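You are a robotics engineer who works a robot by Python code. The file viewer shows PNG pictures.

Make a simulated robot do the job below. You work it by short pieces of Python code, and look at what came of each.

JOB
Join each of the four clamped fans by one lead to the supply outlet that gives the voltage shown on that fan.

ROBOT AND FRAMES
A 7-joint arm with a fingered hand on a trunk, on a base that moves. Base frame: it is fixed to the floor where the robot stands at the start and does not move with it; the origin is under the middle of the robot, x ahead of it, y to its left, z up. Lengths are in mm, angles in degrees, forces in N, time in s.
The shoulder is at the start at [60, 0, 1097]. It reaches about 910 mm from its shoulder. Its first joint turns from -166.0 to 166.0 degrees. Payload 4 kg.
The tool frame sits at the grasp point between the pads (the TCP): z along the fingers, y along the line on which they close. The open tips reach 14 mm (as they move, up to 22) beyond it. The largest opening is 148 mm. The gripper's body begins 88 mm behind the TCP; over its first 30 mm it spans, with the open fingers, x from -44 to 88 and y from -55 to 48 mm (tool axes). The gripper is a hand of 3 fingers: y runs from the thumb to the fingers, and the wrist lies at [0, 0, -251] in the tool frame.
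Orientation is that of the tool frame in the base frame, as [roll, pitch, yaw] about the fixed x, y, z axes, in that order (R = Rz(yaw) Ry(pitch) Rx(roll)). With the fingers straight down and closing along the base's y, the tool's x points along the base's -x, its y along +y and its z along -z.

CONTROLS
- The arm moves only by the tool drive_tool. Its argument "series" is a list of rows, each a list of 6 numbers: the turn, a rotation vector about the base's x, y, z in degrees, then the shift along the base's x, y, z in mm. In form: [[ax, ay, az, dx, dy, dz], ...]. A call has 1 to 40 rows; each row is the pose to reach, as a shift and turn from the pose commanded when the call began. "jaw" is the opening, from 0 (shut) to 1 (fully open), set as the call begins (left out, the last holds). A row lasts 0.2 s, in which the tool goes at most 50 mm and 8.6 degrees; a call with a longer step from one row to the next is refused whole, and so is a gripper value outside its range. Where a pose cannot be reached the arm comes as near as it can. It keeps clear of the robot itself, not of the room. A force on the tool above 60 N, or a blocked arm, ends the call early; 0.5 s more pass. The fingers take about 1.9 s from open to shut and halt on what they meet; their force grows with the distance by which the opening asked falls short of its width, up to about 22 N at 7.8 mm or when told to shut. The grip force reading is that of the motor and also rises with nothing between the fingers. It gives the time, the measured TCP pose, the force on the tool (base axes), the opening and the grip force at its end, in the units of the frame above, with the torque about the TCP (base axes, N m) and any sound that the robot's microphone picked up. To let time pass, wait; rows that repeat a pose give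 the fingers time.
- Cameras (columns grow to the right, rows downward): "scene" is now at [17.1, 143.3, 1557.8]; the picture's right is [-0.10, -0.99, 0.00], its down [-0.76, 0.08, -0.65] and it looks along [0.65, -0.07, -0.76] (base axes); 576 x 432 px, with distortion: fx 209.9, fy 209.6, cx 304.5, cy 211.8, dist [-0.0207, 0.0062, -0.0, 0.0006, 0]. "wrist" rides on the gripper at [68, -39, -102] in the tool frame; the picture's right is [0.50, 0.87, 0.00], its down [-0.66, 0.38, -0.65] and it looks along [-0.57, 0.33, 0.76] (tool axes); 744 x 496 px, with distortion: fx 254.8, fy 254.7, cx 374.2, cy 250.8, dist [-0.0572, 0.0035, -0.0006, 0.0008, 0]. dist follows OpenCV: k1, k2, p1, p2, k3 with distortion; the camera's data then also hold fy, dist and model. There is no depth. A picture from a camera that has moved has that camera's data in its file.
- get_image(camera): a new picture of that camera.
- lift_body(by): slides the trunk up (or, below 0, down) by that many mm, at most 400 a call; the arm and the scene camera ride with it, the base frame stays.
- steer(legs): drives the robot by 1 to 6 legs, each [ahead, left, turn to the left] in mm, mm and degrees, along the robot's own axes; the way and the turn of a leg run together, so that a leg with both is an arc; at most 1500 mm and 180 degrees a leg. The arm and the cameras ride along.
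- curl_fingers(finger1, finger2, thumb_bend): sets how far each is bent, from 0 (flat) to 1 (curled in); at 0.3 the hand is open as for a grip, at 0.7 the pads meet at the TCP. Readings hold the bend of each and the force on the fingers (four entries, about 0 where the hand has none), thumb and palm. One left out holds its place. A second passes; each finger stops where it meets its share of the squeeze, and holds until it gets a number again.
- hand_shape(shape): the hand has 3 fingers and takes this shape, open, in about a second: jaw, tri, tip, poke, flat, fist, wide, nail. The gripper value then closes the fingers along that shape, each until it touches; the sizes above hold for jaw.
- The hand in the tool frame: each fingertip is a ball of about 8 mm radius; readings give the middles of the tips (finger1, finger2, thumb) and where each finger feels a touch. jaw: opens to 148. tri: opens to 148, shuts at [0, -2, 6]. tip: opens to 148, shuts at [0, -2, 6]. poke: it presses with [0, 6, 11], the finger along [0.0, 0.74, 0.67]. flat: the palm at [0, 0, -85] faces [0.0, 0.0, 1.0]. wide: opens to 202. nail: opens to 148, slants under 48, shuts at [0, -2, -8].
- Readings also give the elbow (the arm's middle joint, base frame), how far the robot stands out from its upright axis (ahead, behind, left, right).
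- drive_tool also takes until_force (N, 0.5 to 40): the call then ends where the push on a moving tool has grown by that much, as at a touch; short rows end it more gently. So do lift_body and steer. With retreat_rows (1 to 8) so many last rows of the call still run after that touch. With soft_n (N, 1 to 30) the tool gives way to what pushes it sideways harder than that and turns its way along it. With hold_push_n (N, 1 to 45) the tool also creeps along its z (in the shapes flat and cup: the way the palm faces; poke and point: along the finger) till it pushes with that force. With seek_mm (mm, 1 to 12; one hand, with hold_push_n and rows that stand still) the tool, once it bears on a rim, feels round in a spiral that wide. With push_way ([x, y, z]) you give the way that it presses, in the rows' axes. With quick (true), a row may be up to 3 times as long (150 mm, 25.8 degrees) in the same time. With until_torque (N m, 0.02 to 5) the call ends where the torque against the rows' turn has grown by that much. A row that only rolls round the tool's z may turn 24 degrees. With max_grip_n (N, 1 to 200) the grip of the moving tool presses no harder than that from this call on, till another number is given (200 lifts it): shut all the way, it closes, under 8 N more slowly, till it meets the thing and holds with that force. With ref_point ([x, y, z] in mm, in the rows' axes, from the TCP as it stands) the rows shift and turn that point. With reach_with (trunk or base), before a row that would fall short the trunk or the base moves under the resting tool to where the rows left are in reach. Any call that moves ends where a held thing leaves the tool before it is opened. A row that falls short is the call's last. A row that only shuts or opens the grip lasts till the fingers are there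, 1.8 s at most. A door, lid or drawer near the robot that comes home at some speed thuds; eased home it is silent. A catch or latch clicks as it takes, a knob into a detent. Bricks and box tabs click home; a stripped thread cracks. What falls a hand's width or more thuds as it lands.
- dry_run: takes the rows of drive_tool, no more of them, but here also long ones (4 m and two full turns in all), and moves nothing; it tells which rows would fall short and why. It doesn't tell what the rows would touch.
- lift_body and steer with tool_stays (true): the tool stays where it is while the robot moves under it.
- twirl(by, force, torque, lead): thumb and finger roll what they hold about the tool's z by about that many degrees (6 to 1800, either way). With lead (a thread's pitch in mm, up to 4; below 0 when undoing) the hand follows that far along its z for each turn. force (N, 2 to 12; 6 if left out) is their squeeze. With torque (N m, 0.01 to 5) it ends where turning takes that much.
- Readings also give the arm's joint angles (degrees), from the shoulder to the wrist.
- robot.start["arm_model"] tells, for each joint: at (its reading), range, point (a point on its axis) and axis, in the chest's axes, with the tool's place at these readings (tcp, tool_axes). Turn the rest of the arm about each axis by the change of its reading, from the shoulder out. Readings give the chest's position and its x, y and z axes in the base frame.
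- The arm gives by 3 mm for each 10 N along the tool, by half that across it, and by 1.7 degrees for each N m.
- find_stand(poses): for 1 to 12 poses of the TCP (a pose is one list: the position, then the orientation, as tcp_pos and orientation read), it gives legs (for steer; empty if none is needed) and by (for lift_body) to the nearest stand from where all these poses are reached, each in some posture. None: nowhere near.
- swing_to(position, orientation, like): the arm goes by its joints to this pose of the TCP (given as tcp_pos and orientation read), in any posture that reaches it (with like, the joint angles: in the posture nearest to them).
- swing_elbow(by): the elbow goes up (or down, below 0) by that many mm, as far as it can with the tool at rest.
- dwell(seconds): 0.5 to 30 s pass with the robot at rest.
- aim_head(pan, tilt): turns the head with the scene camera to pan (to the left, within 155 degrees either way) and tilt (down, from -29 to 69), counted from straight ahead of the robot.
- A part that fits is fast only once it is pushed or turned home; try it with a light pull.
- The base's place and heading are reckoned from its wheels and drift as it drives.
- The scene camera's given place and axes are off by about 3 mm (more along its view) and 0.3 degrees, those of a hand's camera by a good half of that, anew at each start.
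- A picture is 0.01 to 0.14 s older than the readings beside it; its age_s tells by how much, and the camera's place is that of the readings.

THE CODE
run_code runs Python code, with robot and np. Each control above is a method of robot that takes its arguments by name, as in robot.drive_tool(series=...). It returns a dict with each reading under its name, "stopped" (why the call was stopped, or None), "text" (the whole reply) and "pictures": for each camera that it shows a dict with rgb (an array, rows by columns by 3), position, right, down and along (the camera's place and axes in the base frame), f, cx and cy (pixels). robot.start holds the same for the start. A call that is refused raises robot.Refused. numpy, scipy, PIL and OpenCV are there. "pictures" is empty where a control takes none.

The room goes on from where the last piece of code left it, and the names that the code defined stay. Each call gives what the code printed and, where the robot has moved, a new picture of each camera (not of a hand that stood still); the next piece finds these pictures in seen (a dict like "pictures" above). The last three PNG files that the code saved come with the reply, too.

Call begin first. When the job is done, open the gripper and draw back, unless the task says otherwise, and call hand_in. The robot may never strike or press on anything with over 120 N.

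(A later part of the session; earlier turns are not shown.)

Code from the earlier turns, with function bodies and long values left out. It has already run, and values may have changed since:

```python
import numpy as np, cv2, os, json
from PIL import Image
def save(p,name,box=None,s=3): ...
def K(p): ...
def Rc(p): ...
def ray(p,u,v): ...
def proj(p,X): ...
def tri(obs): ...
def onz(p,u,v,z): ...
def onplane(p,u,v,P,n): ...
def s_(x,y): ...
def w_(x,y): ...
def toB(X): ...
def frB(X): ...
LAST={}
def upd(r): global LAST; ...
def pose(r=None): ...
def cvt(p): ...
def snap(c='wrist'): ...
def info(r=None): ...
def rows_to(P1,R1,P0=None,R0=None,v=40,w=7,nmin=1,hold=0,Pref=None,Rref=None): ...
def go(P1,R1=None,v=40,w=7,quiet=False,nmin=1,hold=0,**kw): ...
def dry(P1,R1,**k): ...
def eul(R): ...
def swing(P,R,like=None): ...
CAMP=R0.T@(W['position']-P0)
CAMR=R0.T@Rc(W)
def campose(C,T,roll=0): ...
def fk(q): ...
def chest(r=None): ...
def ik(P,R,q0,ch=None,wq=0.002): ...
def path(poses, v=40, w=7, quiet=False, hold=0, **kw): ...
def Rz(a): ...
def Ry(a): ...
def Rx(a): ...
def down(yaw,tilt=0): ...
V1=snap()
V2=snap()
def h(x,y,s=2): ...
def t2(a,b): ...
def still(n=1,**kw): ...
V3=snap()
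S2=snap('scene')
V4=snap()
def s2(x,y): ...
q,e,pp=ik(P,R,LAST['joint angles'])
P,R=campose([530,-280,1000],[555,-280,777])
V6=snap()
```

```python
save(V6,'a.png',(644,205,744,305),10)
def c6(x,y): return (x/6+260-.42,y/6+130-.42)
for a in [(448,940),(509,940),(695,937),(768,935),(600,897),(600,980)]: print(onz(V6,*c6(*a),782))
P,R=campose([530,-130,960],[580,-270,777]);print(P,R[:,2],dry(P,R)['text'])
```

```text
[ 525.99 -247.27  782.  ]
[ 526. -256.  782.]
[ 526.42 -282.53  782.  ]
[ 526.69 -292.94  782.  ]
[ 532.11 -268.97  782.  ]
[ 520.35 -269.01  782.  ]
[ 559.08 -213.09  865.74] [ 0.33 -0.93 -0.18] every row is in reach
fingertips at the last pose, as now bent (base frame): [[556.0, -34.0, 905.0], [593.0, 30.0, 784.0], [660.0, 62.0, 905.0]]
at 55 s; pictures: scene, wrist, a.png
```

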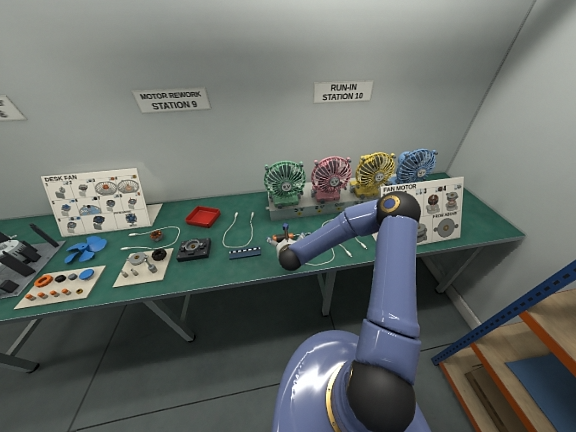

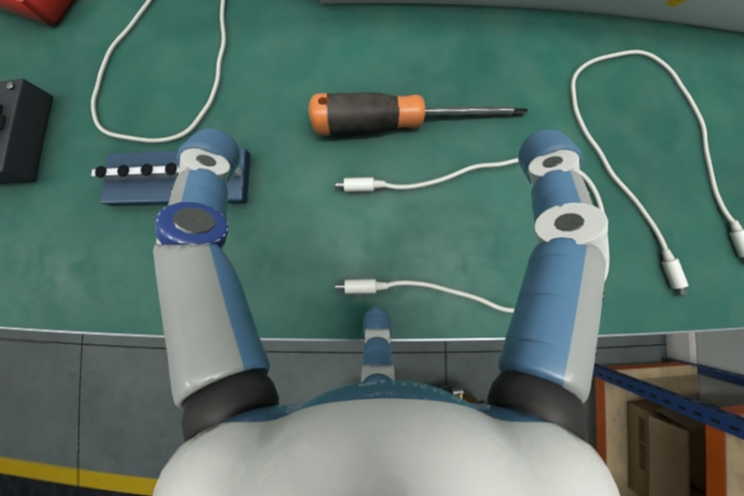

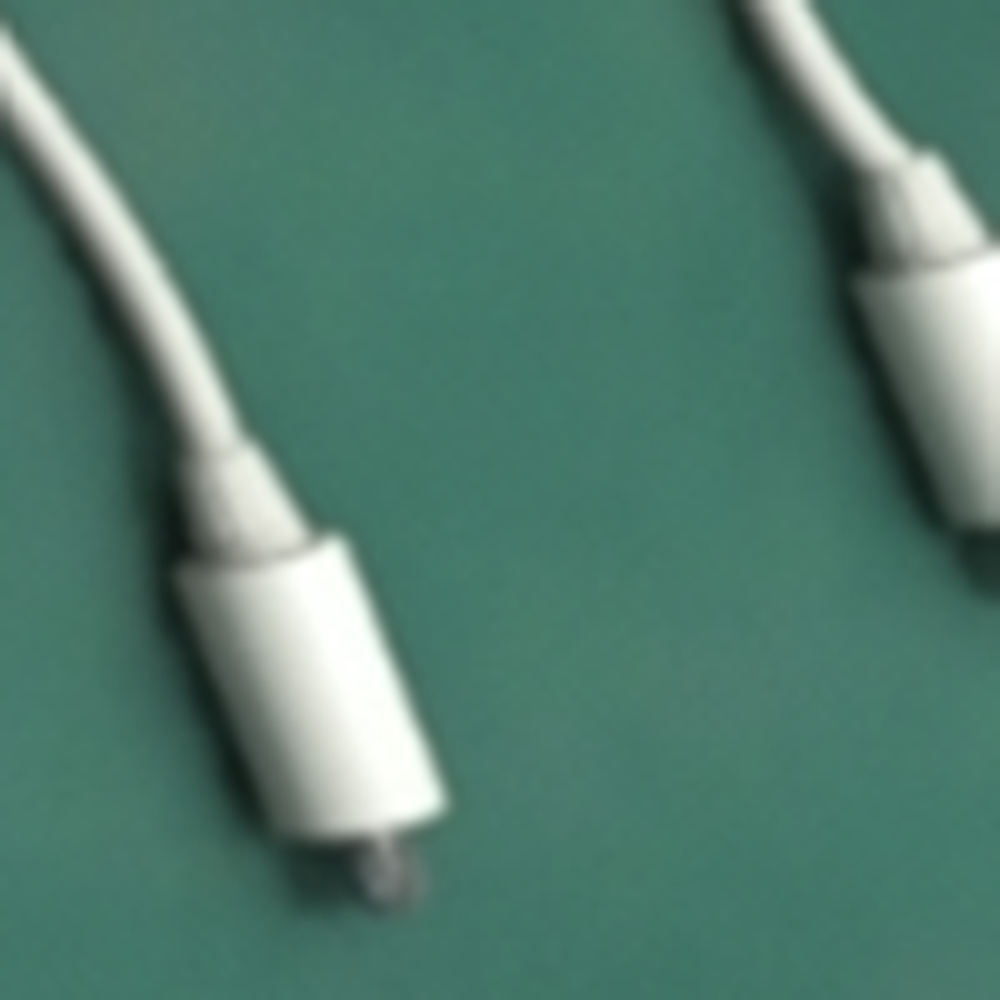

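```python
P,R=campose([540,-280,1100],[760,-280,850]);go(P,R,quiet=True)
FI=[]
for b in (0.0,0.15,0.5,0.66,0.75,0.85,1.0):
    r=upd(robot.curl_fingers(finger1=b,finger2=0.3,thumb_bend=0.3)); r=upd(robot.dwell(seconds=0.8))
    t=np.array(r['fingertips'][0]); print(b,r['bend'],t,'r',t[:2]@[.866,.5])
    FI.append(snap())
ims=[p['rgb'][60:460,300:700] for p in FI]+[np.zeros((400,400,3),np.uint8)]
Image.fromarray(np.vstack([np.hstack(ims[:4]),np.hstack(ims[4:])])).save('a.png')
```

```text
0.0 [0.02, 0.3, 0.15] [ 97.7  56.5 -13.8] r 112.8582
0.15 [0.15, 0.3, 0.2] [86.  50.2 -3.3] r 99.576
0.5 [0.49, 0.3, 0.31] [40.3 22.3  7.1] r 46.0498
0.66 [0.66, 0.3, 0.3] [13.9  8.3  5.5] r 16.1874
0.75 [0.75, 0.3, 0.31] [ 0.2 -0.1 -1.3] r 0.12320000000000002
0.85 [0.85, 0.3, 0.31] [-12.1  -6.6 -17.3] r -13.7786
1.0 [1.0, 0.3, 0.31] [-18.  -10.8 -45.9] r -20.988
at 69 s; pictures: scene, wrist, a.png
```

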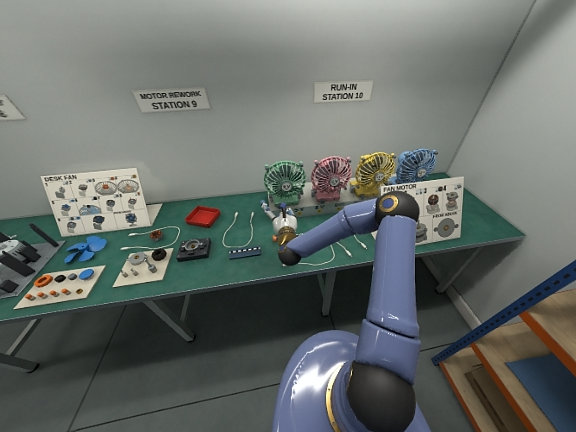

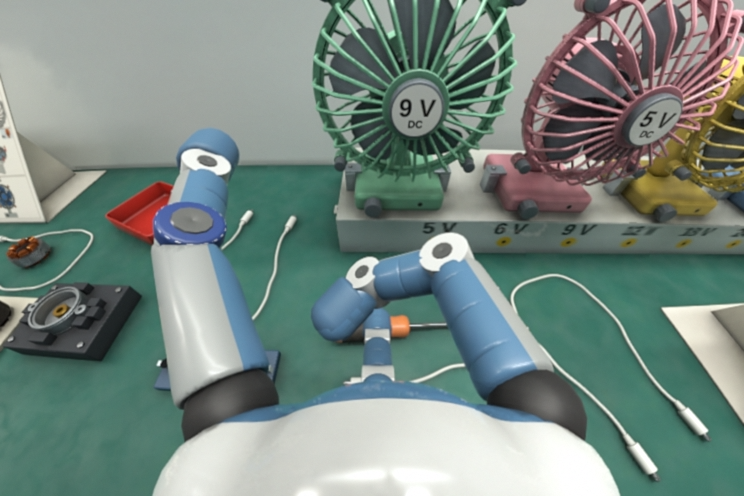

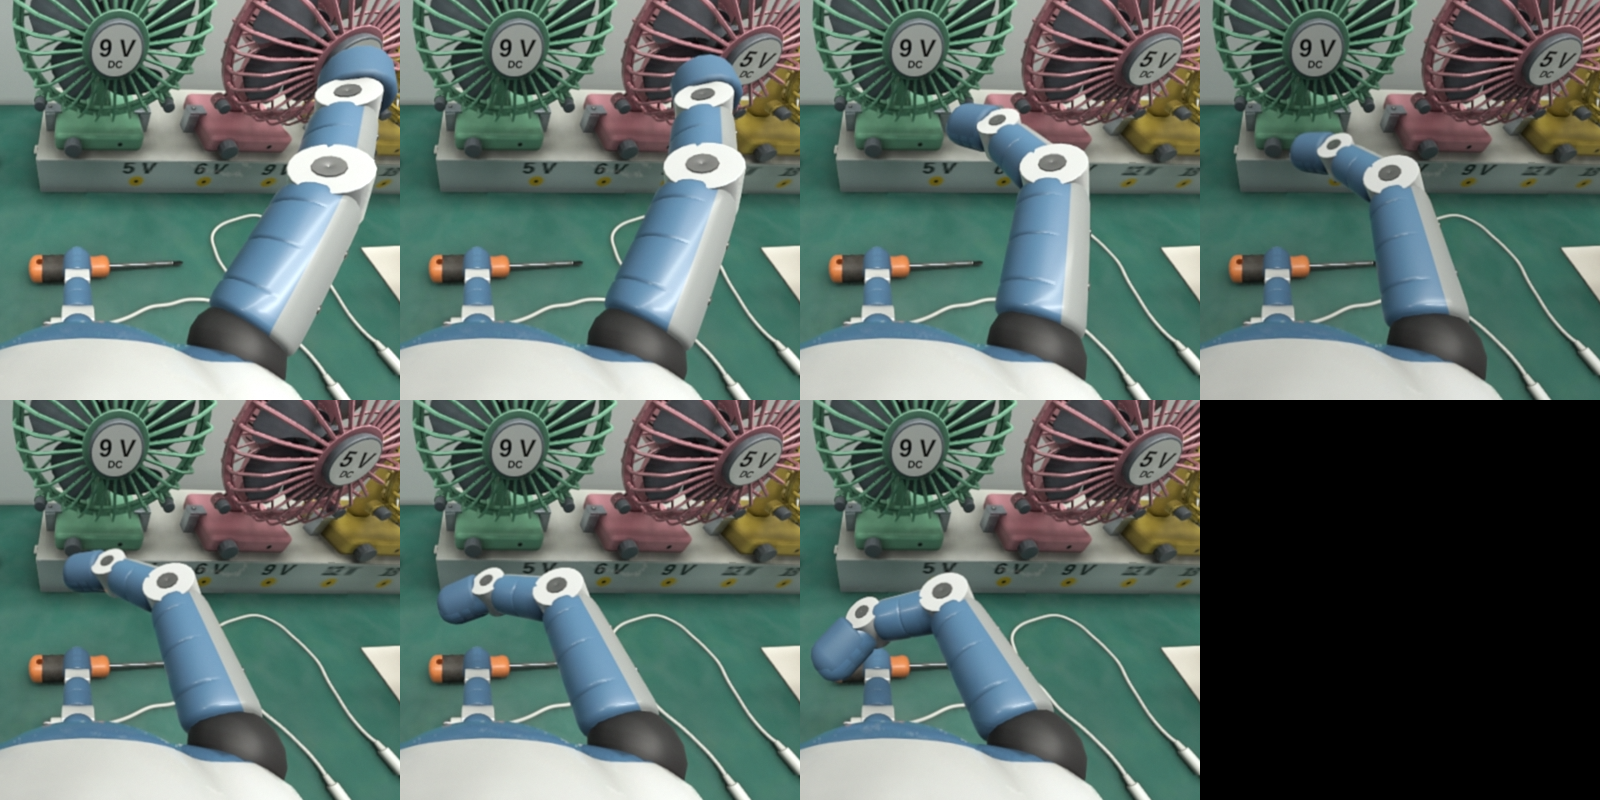

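```python
TC=dict(FI[0]); TC['position']=CAMP; TC['right'],TC['down'],TC['along']=CAMR.T
e=np.array([.866,.5,0]);n=np.array([.5,-.866,0])
J=[((328,167),(347,90)),((302,164),(302,94)),((252,164),(197,120)),((190,173),(133,145)),((168,180),(107,160)),((158,186),(86,180)),((142,191),(62,212))]
for b,(pip,dip) in zip((0.0,0.15,0.5,0.66,0.75,0.85,1.0),J):
    o=[]
    for u,v in(pip,dip):
        X=onplane(TC,u+300,v+60,n*9,n);o.append((round(X@e,1),round(X[2],1)))
    print(b,o)
for u,v in [(535,395),(535+45,395),(490,243),(490+27,243)]:
    X=onplane(TC,u,v,n*(0 if v>300 else 9),n);print(X@e,X[2])
upd(robot.curl_fingers(finger1=0.3));
upd(robot.curl_fingers(finger2=1.0));upd(robot.dwell(seconds=0.8))
r=upd(robot.curl_fingers(finger1=0.62,thumb_bend=0.62));upd(robot.dwell(seconds=0.8));info();print(LAST['bend'])
```

```text
0.0 [(np.float64(73.4), np.float64(-56.9)), (np.float64(94.6), np.float64(-33.6))]
0.15 [(np.float64(69.9), np.float64(-53.2)), (np.float64(86.5), np.float64(-26.8))]
0.5 [(np.float64(61.0), np.float64(-46.9)), (np.float64(57.2), np.float64(-15.6))]
0.66 [(np.float64(45.7), np.float64(-40.9)), (np.float64(32.2), np.float64(-12.8))]
0.75 [(np.float64(39.0), np.float64(-40.1)), (np.float64(20.3), np.float64(-14.9))]
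0.85 [(np.float64(35.4), np.float64(-41.0)), (np.float64(10.1), np.float64(-21.8))]
1.0 [(np.float64(30.1), np.float64(-40.4)), (np.float64(-0.9), np.float64(-34.7))]
39.055822616497736 -83.90556071316078
47.08174237569804 -85.70576840360823
44.319964789682075 -44.97882786325621
50.61263796103077 -48.867453532071714
t 74.7 stop None P [ 633.13 -279.95 1009.8 ] x [ 0.13 -0.5   0.86] y [-0.07 -0.87 -0.49] z [ 0.99  0.   -0.14]
  F [ 0.29 -0.34  1.  ] T [-0.04  0.02  0.02] w 23.8 gf 0.1 ff [0.1, 0.0, 0.0, 0.1, 0.0, 0.0] tips [[19.9, 10.8, 5.9], [17.9, -10.3, -44.7], [-0.6, -22.4, 4.4]]
  q [31.3, 59.7, 58.9, 123.7, 12.1, -76.0, 69.7] elbow [ 304.41 -519.7  1249.8 ] base [ -31.4  -384.83] -0.3 chest z 1096.5 []
[0.62, 1.0, 0.37]
at 75 s; pictures: scene, wrist
```

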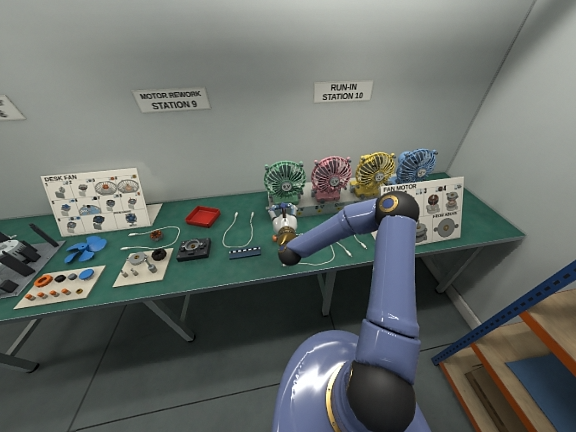

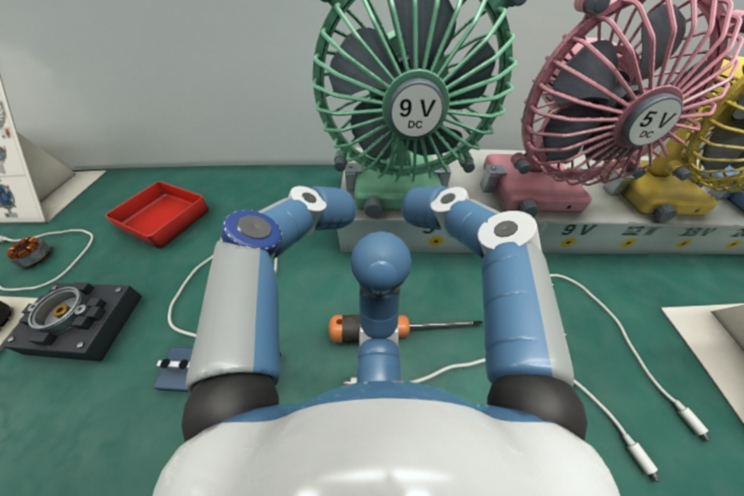

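```python
upd(robot.curl_fingers(finger1=0.3,thumb_bend=0.3));upd(robot.hand_shape(shape='jaw'))
go([540,-300,1060],pose()[1],quiet=True)
upd(robot.steer(legs=[[90,-175,0.3]]));info()
up=np.array([.465,0,.885]);up/=np.linalg.norm(up)
RS=np.array([up,np.cross([0,-1,0],up),[0,-1,0]]).T
print(dry([590,-600,960],RS)['text'])
print(ik([590,-600,960],RS,LAST['joint angles']))
```

```text
t 79.4 stop None P [ 626.58 -470.67 1058.9 ] x [ 0.13 -0.5   0.86] y [-0.07 -0.87 -0.49] z [ 0.99  0.01 -0.14]
  F [-0.66 -0.26  1.  ] T [ 0.01 -0.02  0.03] w 147.7 gf 0.1 ff [0.0, 0.1, 0.0, 0.0, 0.0, 0.1] tips [[70.7, 40.9, 6.3], [-69.5, 41.1, 5.8], [-0.5, -81.5, 6.4]]
  q [42.4, 48.2, 69.7, 143.5, 18.9, -82.0, 72.9] elbow [ 328.53 -709.37 1312.1 ] base [  55.   -563.57] -0.3 chest z 1096.9 []
every row is in reach
fingertips at the last pose, as now bent (base frame): [[776.0, -326.0, 1043.0], [716.0, -352.0, 918.0], [846.0, -296.0, 922.0]]
(array([ -10.54,   65.46,   20.07,   84.95,   98.11, -115.  ,   36.23]), np.float64(0.00035538534111834776), array([[ 116.67, -560.67,  935.15],
       [ 116.81, -560.93, 1097.05],
       [ 207.19, -544.38, 1138.92],
       [ 429.73, -490.61, 1205.52],
       [ 502.48, -442.21, 1139.13],
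       [ 590.05, -349.26,  960.05],
       [ 590.05, -419.26,  960.06]]))
at 79 s; pictures: scene, wrist
```

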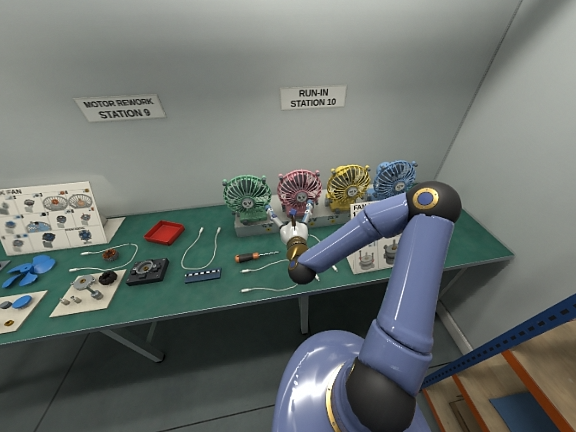

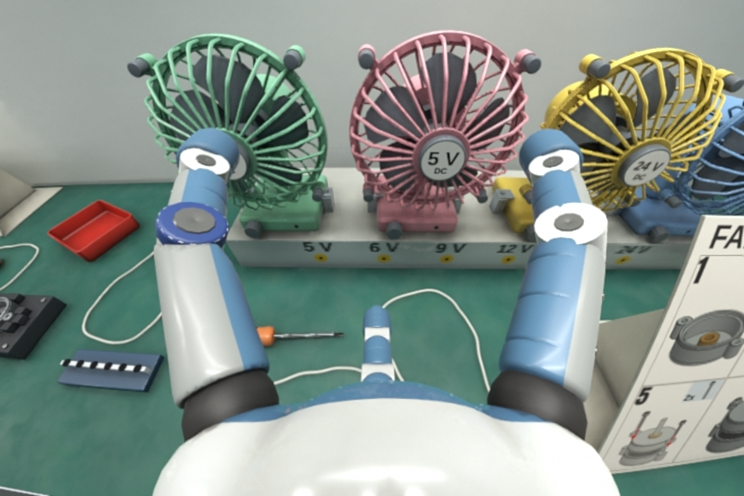

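```python
V7=snap()
RS2=Rz(8)@RS
print(dry([590,-630,930],RS2)['text'])
path([([600,-520,1020],Rz(35)@RS),([585,-620,930],RS2)],jaw=0.5)
V8=snap();save(V8,'a.png',None,2)
```

```text
every row is in reach
fingertips at the last pose, as now bent (base frame): [[789.0, -354.0, 1013.0], [733.0, -388.0, 888.0], [854.0, -315.0, 892.0]]
t 82.9 stop None P [ 583.92 -617.07  931.8 ] x [0.46 0.07 0.88] y [-0.88 -0.12  0.47] z [ 0.14 -0.99  0.01]
  F [ 0.18  0.68 -0.8 ] T [ 0.01 -0.02  0.01] w 74.9 gf 0.1 ff [0.1, 0.0, 0.0, 0.0, 0.0, 0.0] tips [[39.3, 22.2, 4.5], [-38.9, 21.6, 5.5], [0.7, -44.7, 6.1]]
  q [-18.7, 63.4, 6.6, 94.6, 100.4, -100.9, 41.8] elbow [ 415.47 -452.27 1211.3 ] base [  54.95 -563.43] -0.3 chest z 1095.9 []
at 83 s; pictures: scene, wrist, a.png
```

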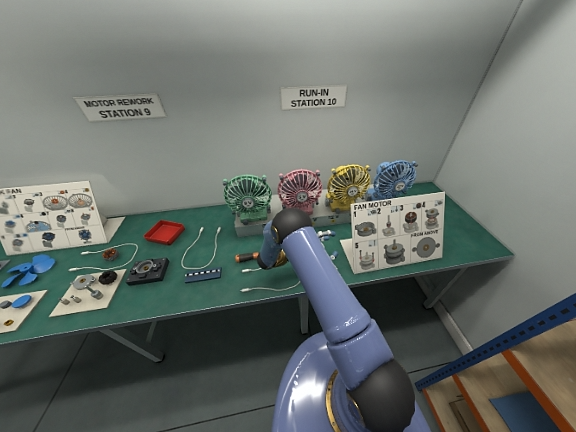

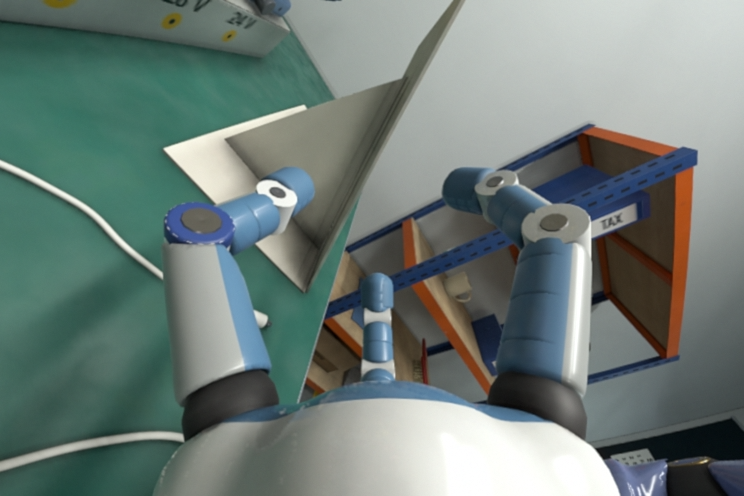

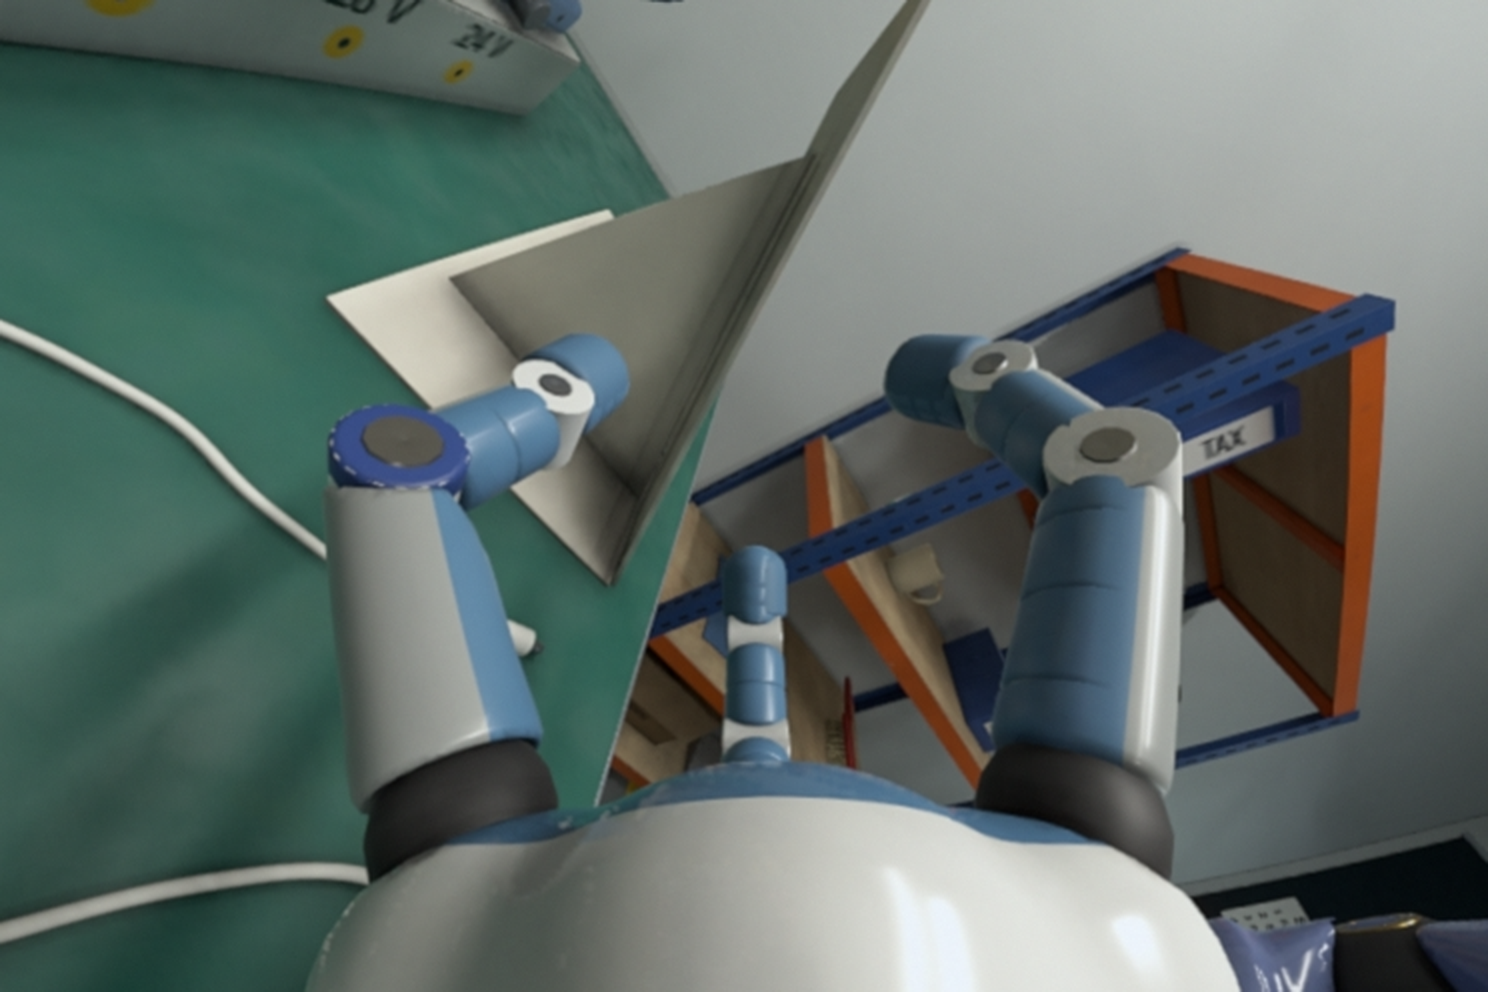

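```python
S3=snap('scene')
print('FL',onz(V8,*h(612,585),778),onz(V7,593,474,778),tri([(V8,*h(612,585)),(V7,593,474)]))
print('BL',onz(V8,*h(327,298),778),'BR',onz(V8,*h(609,210),778))
print('24',tri([(V8,*h(458,72)),(V7,623.5,260)]),'12',onplane(V7,509,259,[822,0,0],[1,0,0]))
FL=onz(V8,*h(612,585),778)
print('TL',onplane(V7,702,216,FL,[0,1,0]))
for a in [(925,5),(830,190),(720,385)]: print(onplane(V8,*h(*a),FL,[0,1,0]))
print(onplane(V8,*h(808,155),FL-[0,87,0],[0,1,0]))
```

```text
FL [ 508.52 -725.81  778.  ] [ 517.71 -728.29  778.  ] (array([ 516.65, -717.08,  789.37]), array([3.31, 3.31]))
BL [ 705.64 -721.4   778.  ] BR [  711.96 -1155.7    778.  ]
24 (array([ 806.18, -915.21,  817.46]), array([0.91, 0.91])) 12 [ 822.   -714.    801.12]
TL [ 675.32 -725.81 1034.98]
[ 653.28 -725.81 1033.19]
[ 621.71 -725.81  982.16]
[ 579.18 -725.81  904.4 ]
[ 636.1  -812.81  983.78]
at 83 s; pictures: none, as the robot has not moved
```

```python
up=np.array([.5,0,.866]);RS=np.array([up,np.cross([0,-1,0],up),[0,-1,0]]).T
go([577,-690,906],Rz(3)@RS,quiet=True)
go([577,-772,906],RS,v=15,until_force=3)
r=still(6,jaw=0.0,max_grip_n=15);info()
```

```text
t 87.4 stop None P [ 576.41 -773.57  904.4 ] x [0.5  0.01 0.87] y [-0.87 -0.    0.5 ] z [ 0.01 -1.    0.  ]
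  F [0.34 0.29 0.5 ] T [ 0.01 -0.    0.02] w 74.9 gf 0.0 ff [0.0, 0.0, 0.1, 0.0, 0.0, 0.1] tips [[39.3, 22.2, 4.5], [-38.9, 21.6, 5.5], [0.7, -44.7, 6.1]]
  q [-5.6, 65.9, -1.2, 95.6, 94.8, -90.6, 41.5] elbow [ 438.2  -528.71 1198.6 ] base [  54.95 -563.43] -0.3 chest z 1095.9 []
t 92.7 stop None P [ 576.56 -773.74  904.1 ] x [0.5  0.01 0.87] y [-0.87 -0.01  0.5 ] z [ 0.01 -1.    0.  ]
  F [-0.46 -1.33  0.  ] T [ 0.02  0.01 -0.02] w 6.7 gf 15.1 ff [0.0, 0.0, 0.0, 0.0, 10.9, 0.0] tips [[5.9, 0.9, 5.1], [-4.3, 0.2, 5.4], [0.4, -13.0, 4.3]]
  q [-5.6, 65.9, -1.2, 95.5, 94.8, -90.6, 41.4] elbow [ 438.2  -528.71 1198.6 ] base [  54.95 -563.43] -0.3 chest z 1095.9 [('touch', [None, None, [0.8, -8.5, 4.4]])]
at 93 s; pictures: scene, wrist
```

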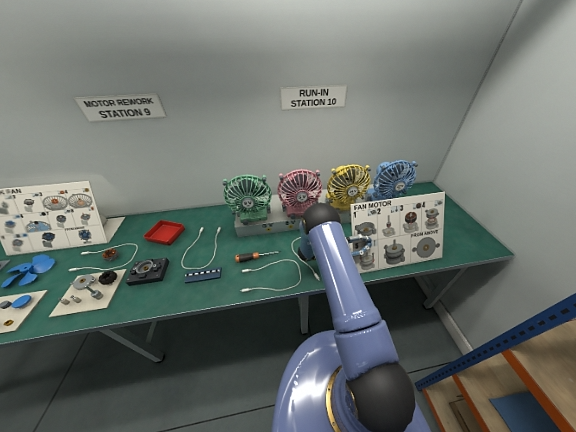

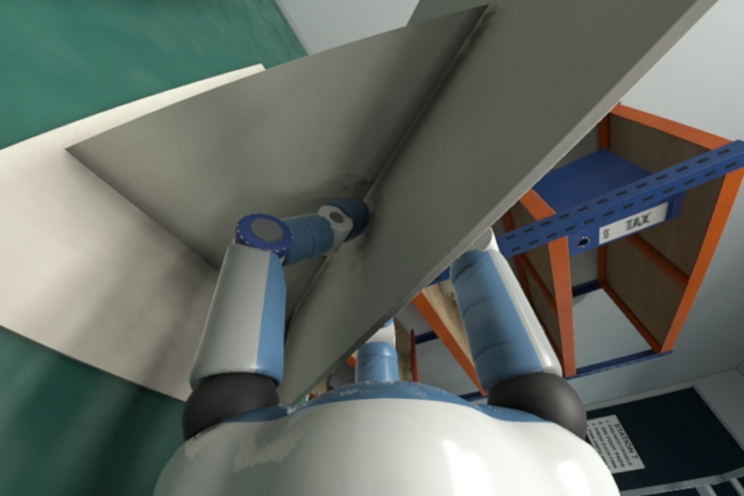

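```python
Wa=snap()
P,R=pose()
go(P+[0,-15,0],R,v=3,until_force=7)
upd(robot.dwell(seconds=0.5));info()
S4=snap('scene')
a=S3['rgb'][170:290,320:480];b=S4['rgb'][170:290,320:480]
Image.fromarray(np.hstack([a,b])).resize((1600,600),Image.LANCZOS).save('a.png')
```

```text
t 94.6 stop None P [ 577.13 -786.16  906.1 ] x [0.5  0.   0.87] y [-0.87  0.01  0.5 ] z [-0. -1.  0.]
  F [-0.75  0.54 -0.3 ] T [ 0.01 -0.   -0.04] w 6.8 gf 14.9 ff [0.0, 0.1, 0.0, 0.1, 11.7, 0.1] tips [[5.9, 0.9, 5.1], [-3.9, -0.5, 4.7], [-0.4, -13.5, 4.2]]
  q [-4.4, 65.9, -1.9, 95.1, 94.0, -89.6, 40.9] elbow [ 439.46 -536.21 1201.3 ] base [  54.95 -563.43] -0.3 chest z 1095.8 [('touch', [None, None, [0.3, -7.7, 4.2]])]
t 95.1 stop None P [ 577.13 -786.16  906.1 ] x [0.5  0.   0.87] y [-0.87  0.01  0.5 ] z [-0. -1.  0.]
  F [-0.57  0.46  0.4 ] T [-0.03  0.07  0.03] w 6.8 gf 15.1 ff [0.1, 0.0, 0.1, 0.0, 11.5, 0.1] tips [[5.9, 0.9, 5.1], [-4.0, 0.0, 6.3], [-0.4, -13.5, 4.2]]
  q [-4.4, 65.9, -1.9, 95.1, 94.0, -89.6, 40.9] elbow [ 439.46 -536.21 1201.3 ] base [  54.95 -563.43] -0.3 chest z 1095.9 [('touch', [None, None, [0.2, -7.7, 4.5]])]
at 95 s; pictures: scene, wrist, a.png
```

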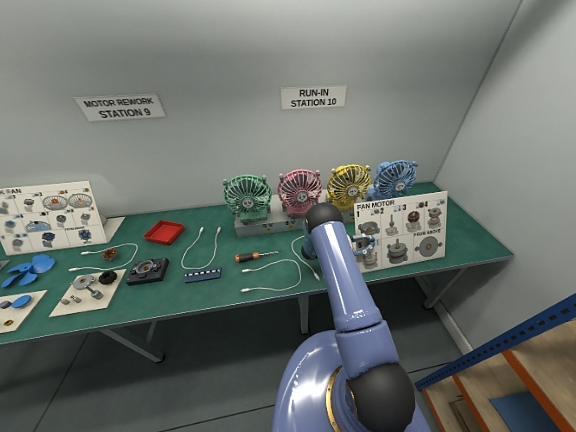

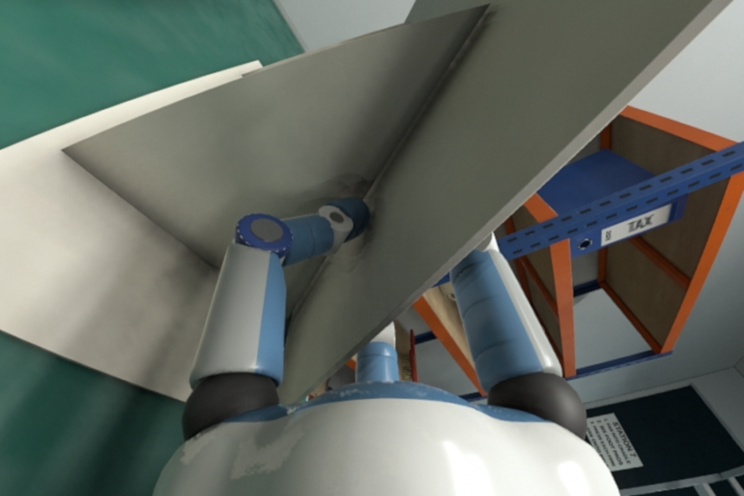

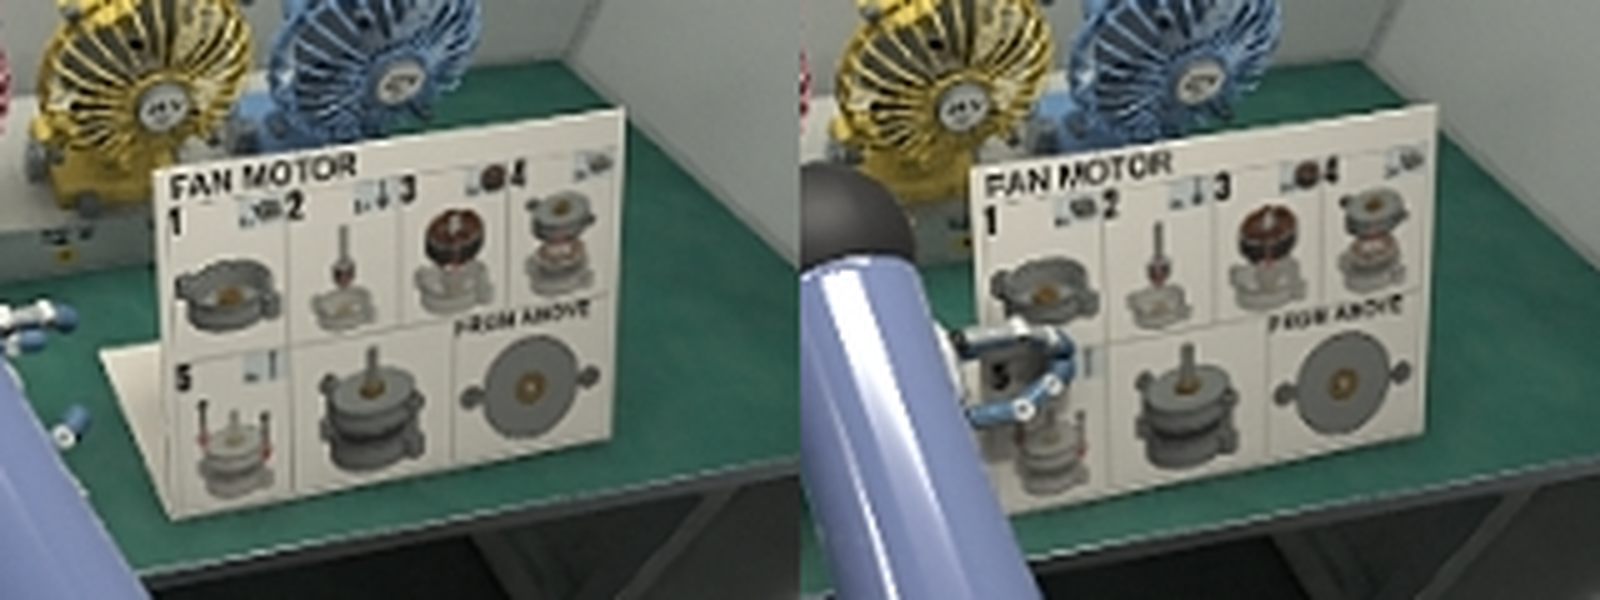

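```python
go([577,-925,905],RS,v=10,until_force=6)
S4=snap('scene');save(S4,'a.png',(320,150,540,290),6)
```

```text
t 101.2 stop None P [ 576.3  -925.51  905.1 ] x [ 0.5  -0.    0.87] y [-0.87 -0.    0.5 ] z [ 0. -1. -0.]
  F [-0.6   0.37  0.3 ] T [0.03 0.02 0.01] w 7.3 gf 14.9 ff [0.0, 0.0, 0.0, 0.1, 12.0, 0.1] tips [[5.9, 0.9, 5.1], [-4.0, 0.0, 6.3], [-0.4, -13.5, 4.2]]
  q [6.7, 67.1, -9.8, 92.4, 83.0, -77.7, 40.8] elbow [ 436.49 -602.56 1191.8 ] base [  54.95 -563.43] -0.3 chest z 1095.9 [('touch', [None, None, [0.3, -7.8, 4.1]])]
at 101 s; pictures: scene, wrist, a.png
```

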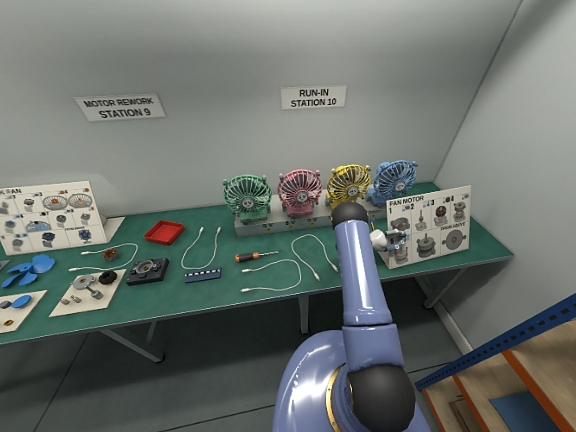

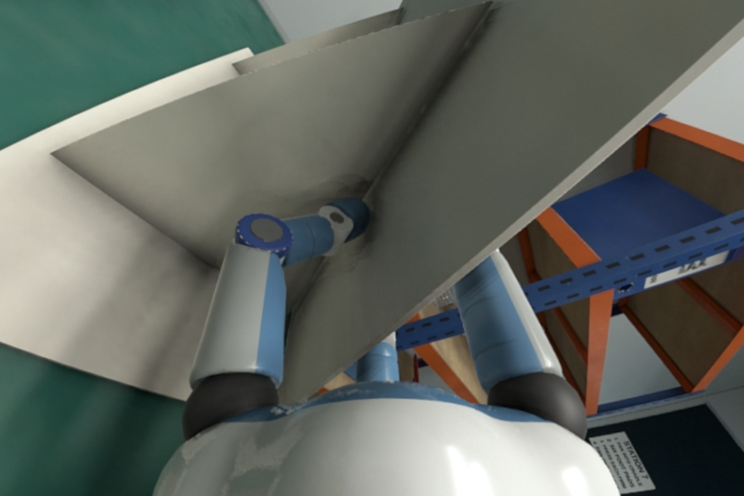

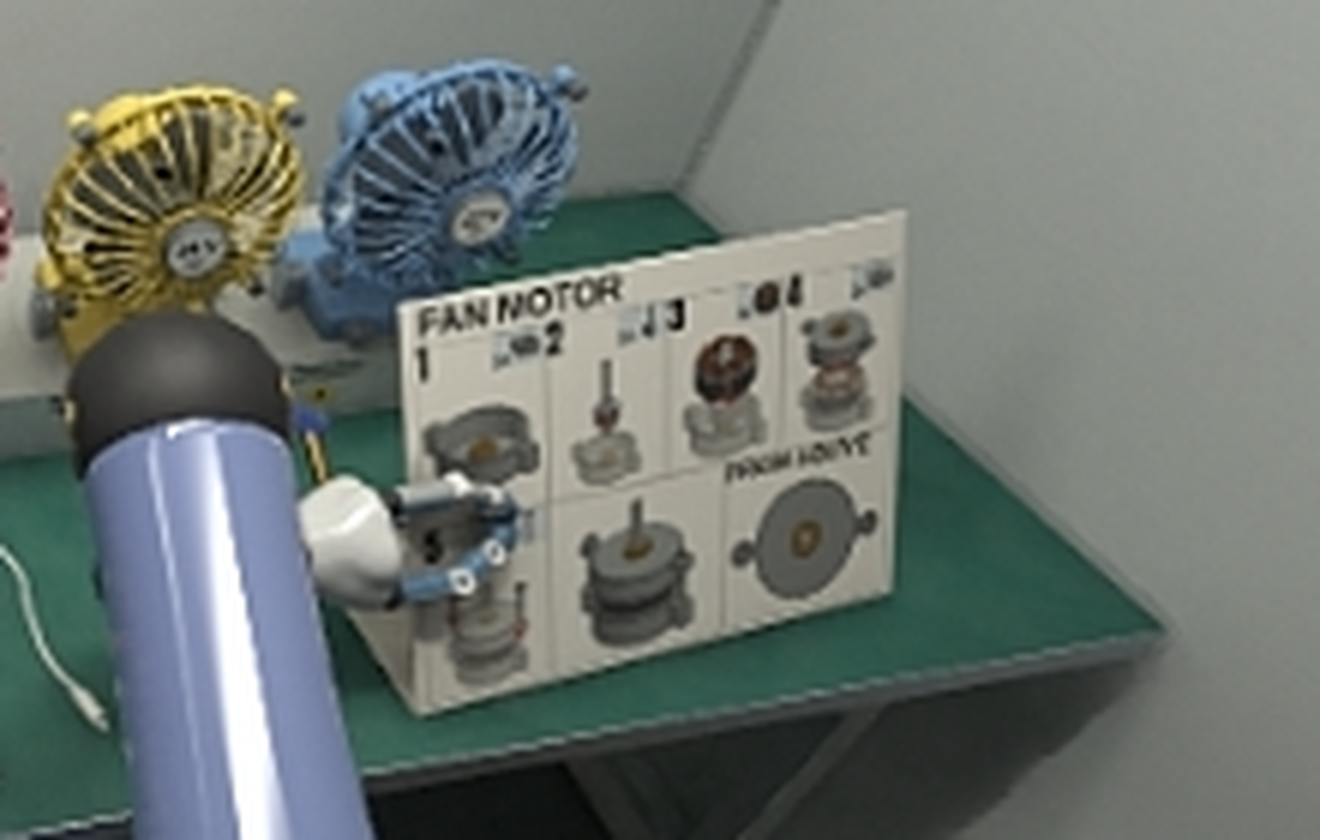

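```python
def sc(x,y,box=(320,150),s=6): return (x/s+box[0]-.5+.5/s,y/s+box[1]-.5+.5/s)
print(onz(S4,*sc(420,715),778),onz(S4,*sc(892,592),778),onz(S4,*sc(1163,628),776))
print(onz(S3,320+175/5-.4,170+520/5-.4,778),onz(S3,320+612/5-.4,170+437/5-.4,778))
go([575,-1025,905],Rz(15)@RS,v=10,until_force=6)
S4=snap('scene');save(S4,'a.png',(320,150,540,290),6)
```

```text
[ 515.17 -874.58  778.  ] [  551.86 -1297.1    778.  ] [  484.06 -1482.08   776.  ]
[ 519.6  -716.71  778.  ] [  529.38 -1140.21   778.  ]
t 105.6 stop None P [  574.81 -1024.57   905.6 ] x [0.49 0.13 0.86] y [-0.83 -0.22  0.51] z [ 0.25 -0.97 -0.  ]
  F [-0.45  2.26  0.4 ] T [-0.04 -0.03 -0.08] w 7.3 gf 15.3 ff [0.0, 0.0, 0.0, 0.0, 12.3, 0.1] tips [[5.9, 0.9, 5.1], [-4.3, 0.7, 4.7], [-0.4, -13.5, 4.2]]
  q [14.5, 67.6, -18.8, 97.1, 56.5, -66.4, 56.2] elbow [ 426.56 -649.54 1190.2 ] base [  54.99 -563.34] -0.3 chest z 1095.9 [('touch', [None, None, [-0.2, -8.2, 4.3]])]
at 106 s; pictures: scene, wrist, a.png
```

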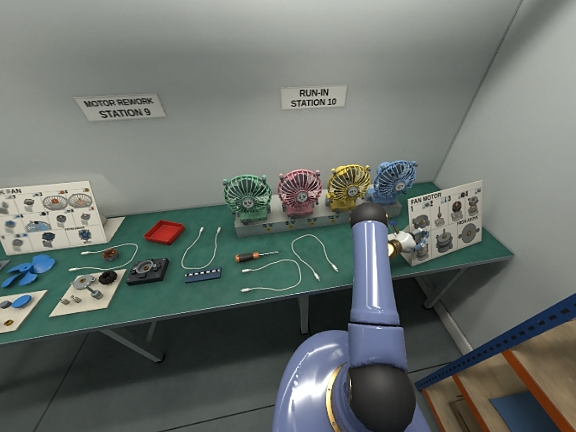

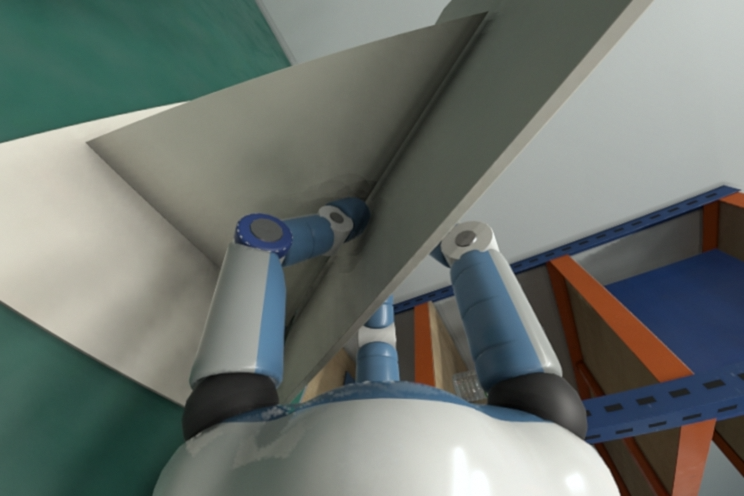

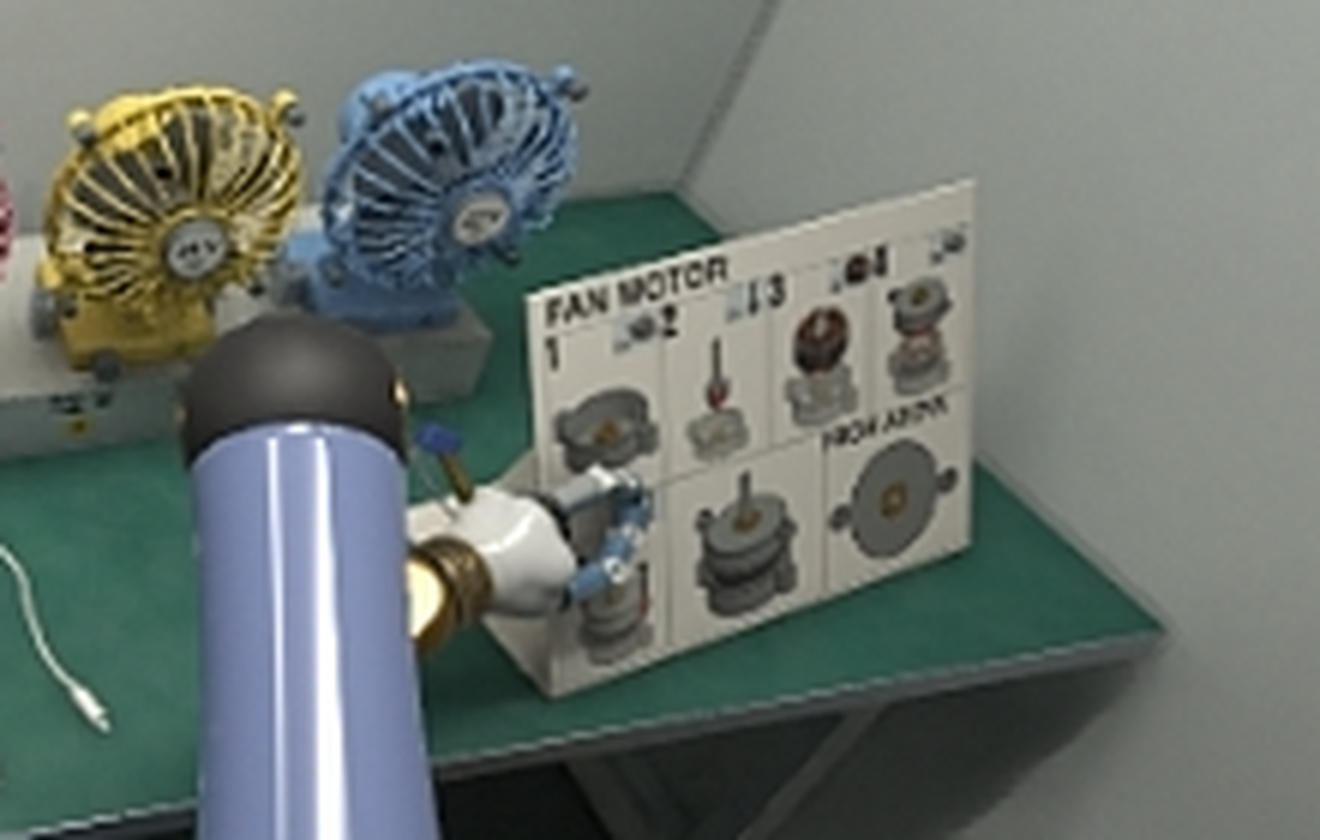

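```python
print(onz(S4,*sc(553,697),778),onz(S4,*sc(970,545),778))
go([555,-1085,905],Rz(32)@RS,v=6,w=2,until_force=6)
S4=snap('scene');save(S4,'a.png',(320,150,540,290),6)
```

```text
[ 511.86 -977.89  778.  ] [  583.22 -1397.47   778.  ]
t 108.6 stop None P [  554.79 -1086.8    905.5 ] x [0.42 0.27 0.87] y [-0.74 -0.46  0.5 ] z [ 0.53 -0.85  0.  ]
  F [-0.41  0.83  0.1 ] T [-0.04 -0.   -0.12] w 6.8 gf 14.3 ff [0.0, 0.0, 0.0, 0.0, 12.7, 0.0] tips [[6.6, 1.0, 6.7], [-4.0, 1.1, 5.6], [-0.2, -14.0, 5.6]]
  q [24.6, 69.1, -26.1, 100.4, 22.8, -69.1, 77.8] elbow [ 404.98 -711.1  1186.6 ] base [  54.95 -563.43] -0.3 chest z 1095.9 [('touch', [None, None, [0.1, -9.0, 2.9]])]
at 109 s; pictures: scene, wrist, a.png
```

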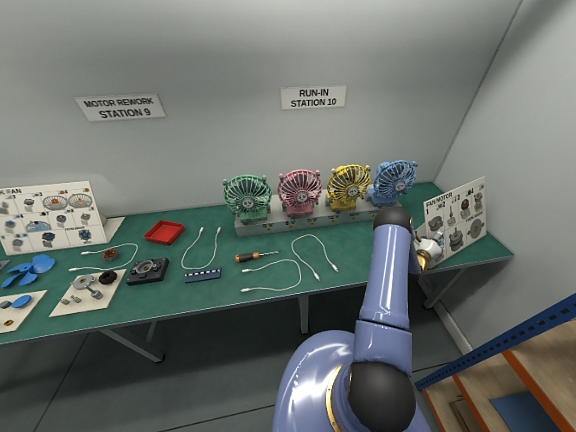

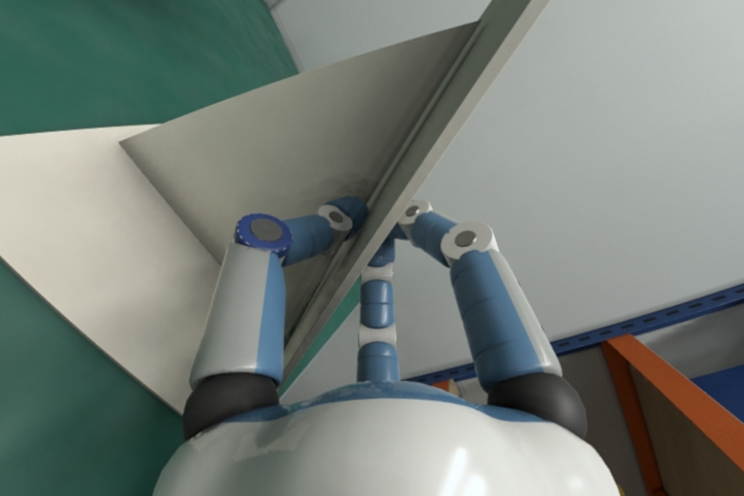

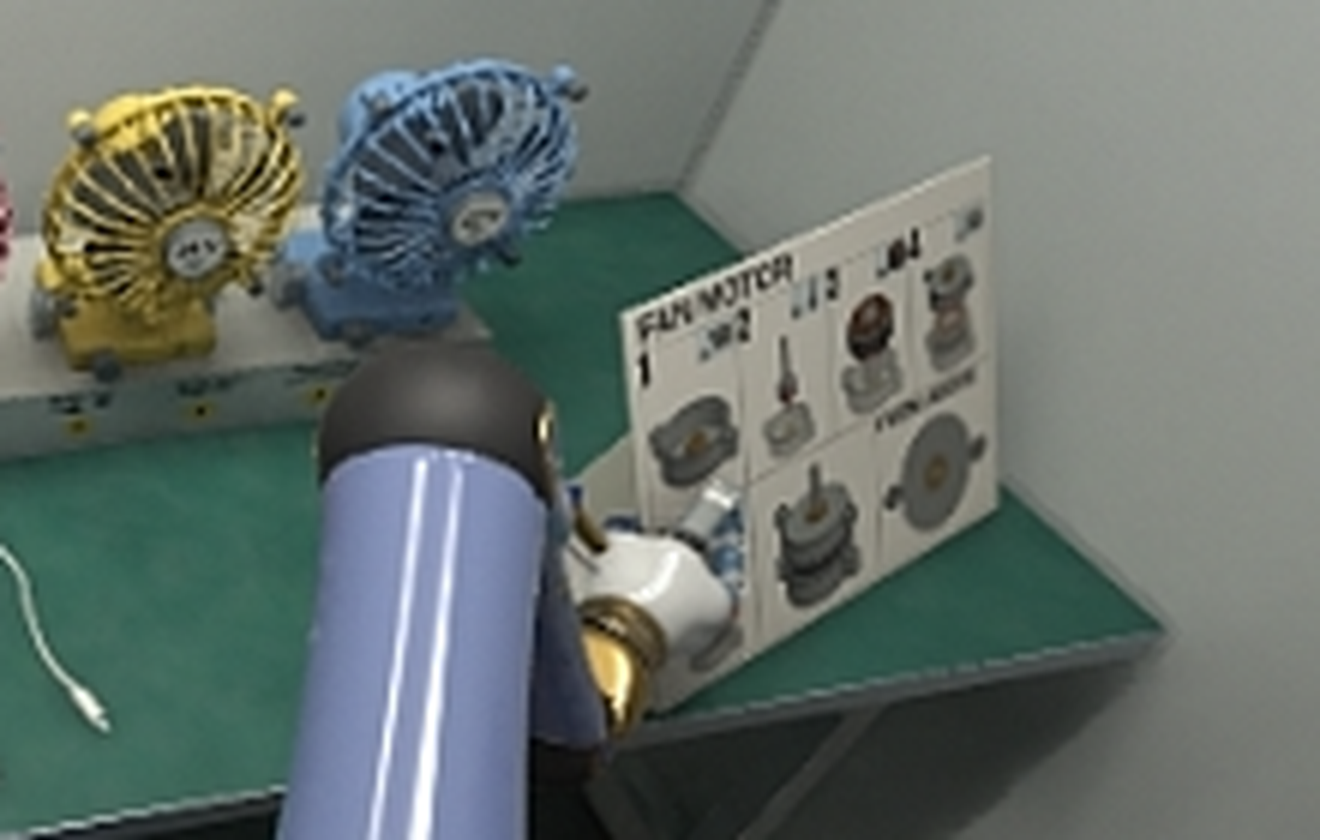

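```python
upd(robot.steer(legs=[[0,-120,0]],tool_stays=True));info()
print(dry([557,-1132,905],Rz(48)@RS)['text'])
go([557,-1132,905],Rz(48)@RS,v=6,w=2,until_force=6)
S4=snap('scene');save(S4,'a.png',(290,150,510,290),6)
```

```text
t 111.4 stop None P [  555.27 -1082.88   905.  ] x [0.42 0.27 0.87] y [-0.73 -0.46  0.5 ] z [ 0.53 -0.84  0.  ]
  F [-0.17 -0.14  0.5 ] T [-0.05  0.   -0.11] w 6.8 gf 14.9 ff [0.0, 0.0, 0.0, 0.0, 11.9, 0.0] tips [[6.6, 1.0, 6.7], [-4.0, 1.1, 5.6], [-0.2, -14.0, 5.6]]
  q [13.9, 64.1, -19.7, 116.3, 33.8, -79.3, 74.3] elbow [ 422.47 -760.31 1214.5 ] base [  58.84 -677.94] -0.2 chest z 1094.7 [('touch', [None, None, [-0.1, -9.2, 3.0]])]
every row is in reach
fingertips at the last pose, as now bent (base frame): [[963.0, -821.0, 910.0], [961.0, -826.0, 902.0], [965.0, -811.0, 898.0]]
t 114.3 stop None P [  556.38 -1131.51   904.5 ] x [0.33 0.37 0.87] y [-0.59 -0.64  0.5 ] z [ 0.74 -0.68  0.  ]
  F [-1.69  0.61  1.  ] T [-0.03 -0.03 -0.17] w 6.8 gf 15.1 ff [0.0, 0.0, 0.0, 0.1, 13.3, 0.0] tips [[6.6, 1.0, 6.7], [-4.0, 1.1, 5.6], [0.2, -14.6, 4.4]]
  q [22.6, 67.8, -28.3, 112.1, 7.6, -83.7, 85.4] elbow [ 410.79 -813.71 1192.  ] base [  58.74 -677.9 ] -0.2 chest z 1094.7 [('touch', [None, None, [-0.5, -10.1, 3.6]])]
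at 114 s; pictures: scene, wrist, a.png
```

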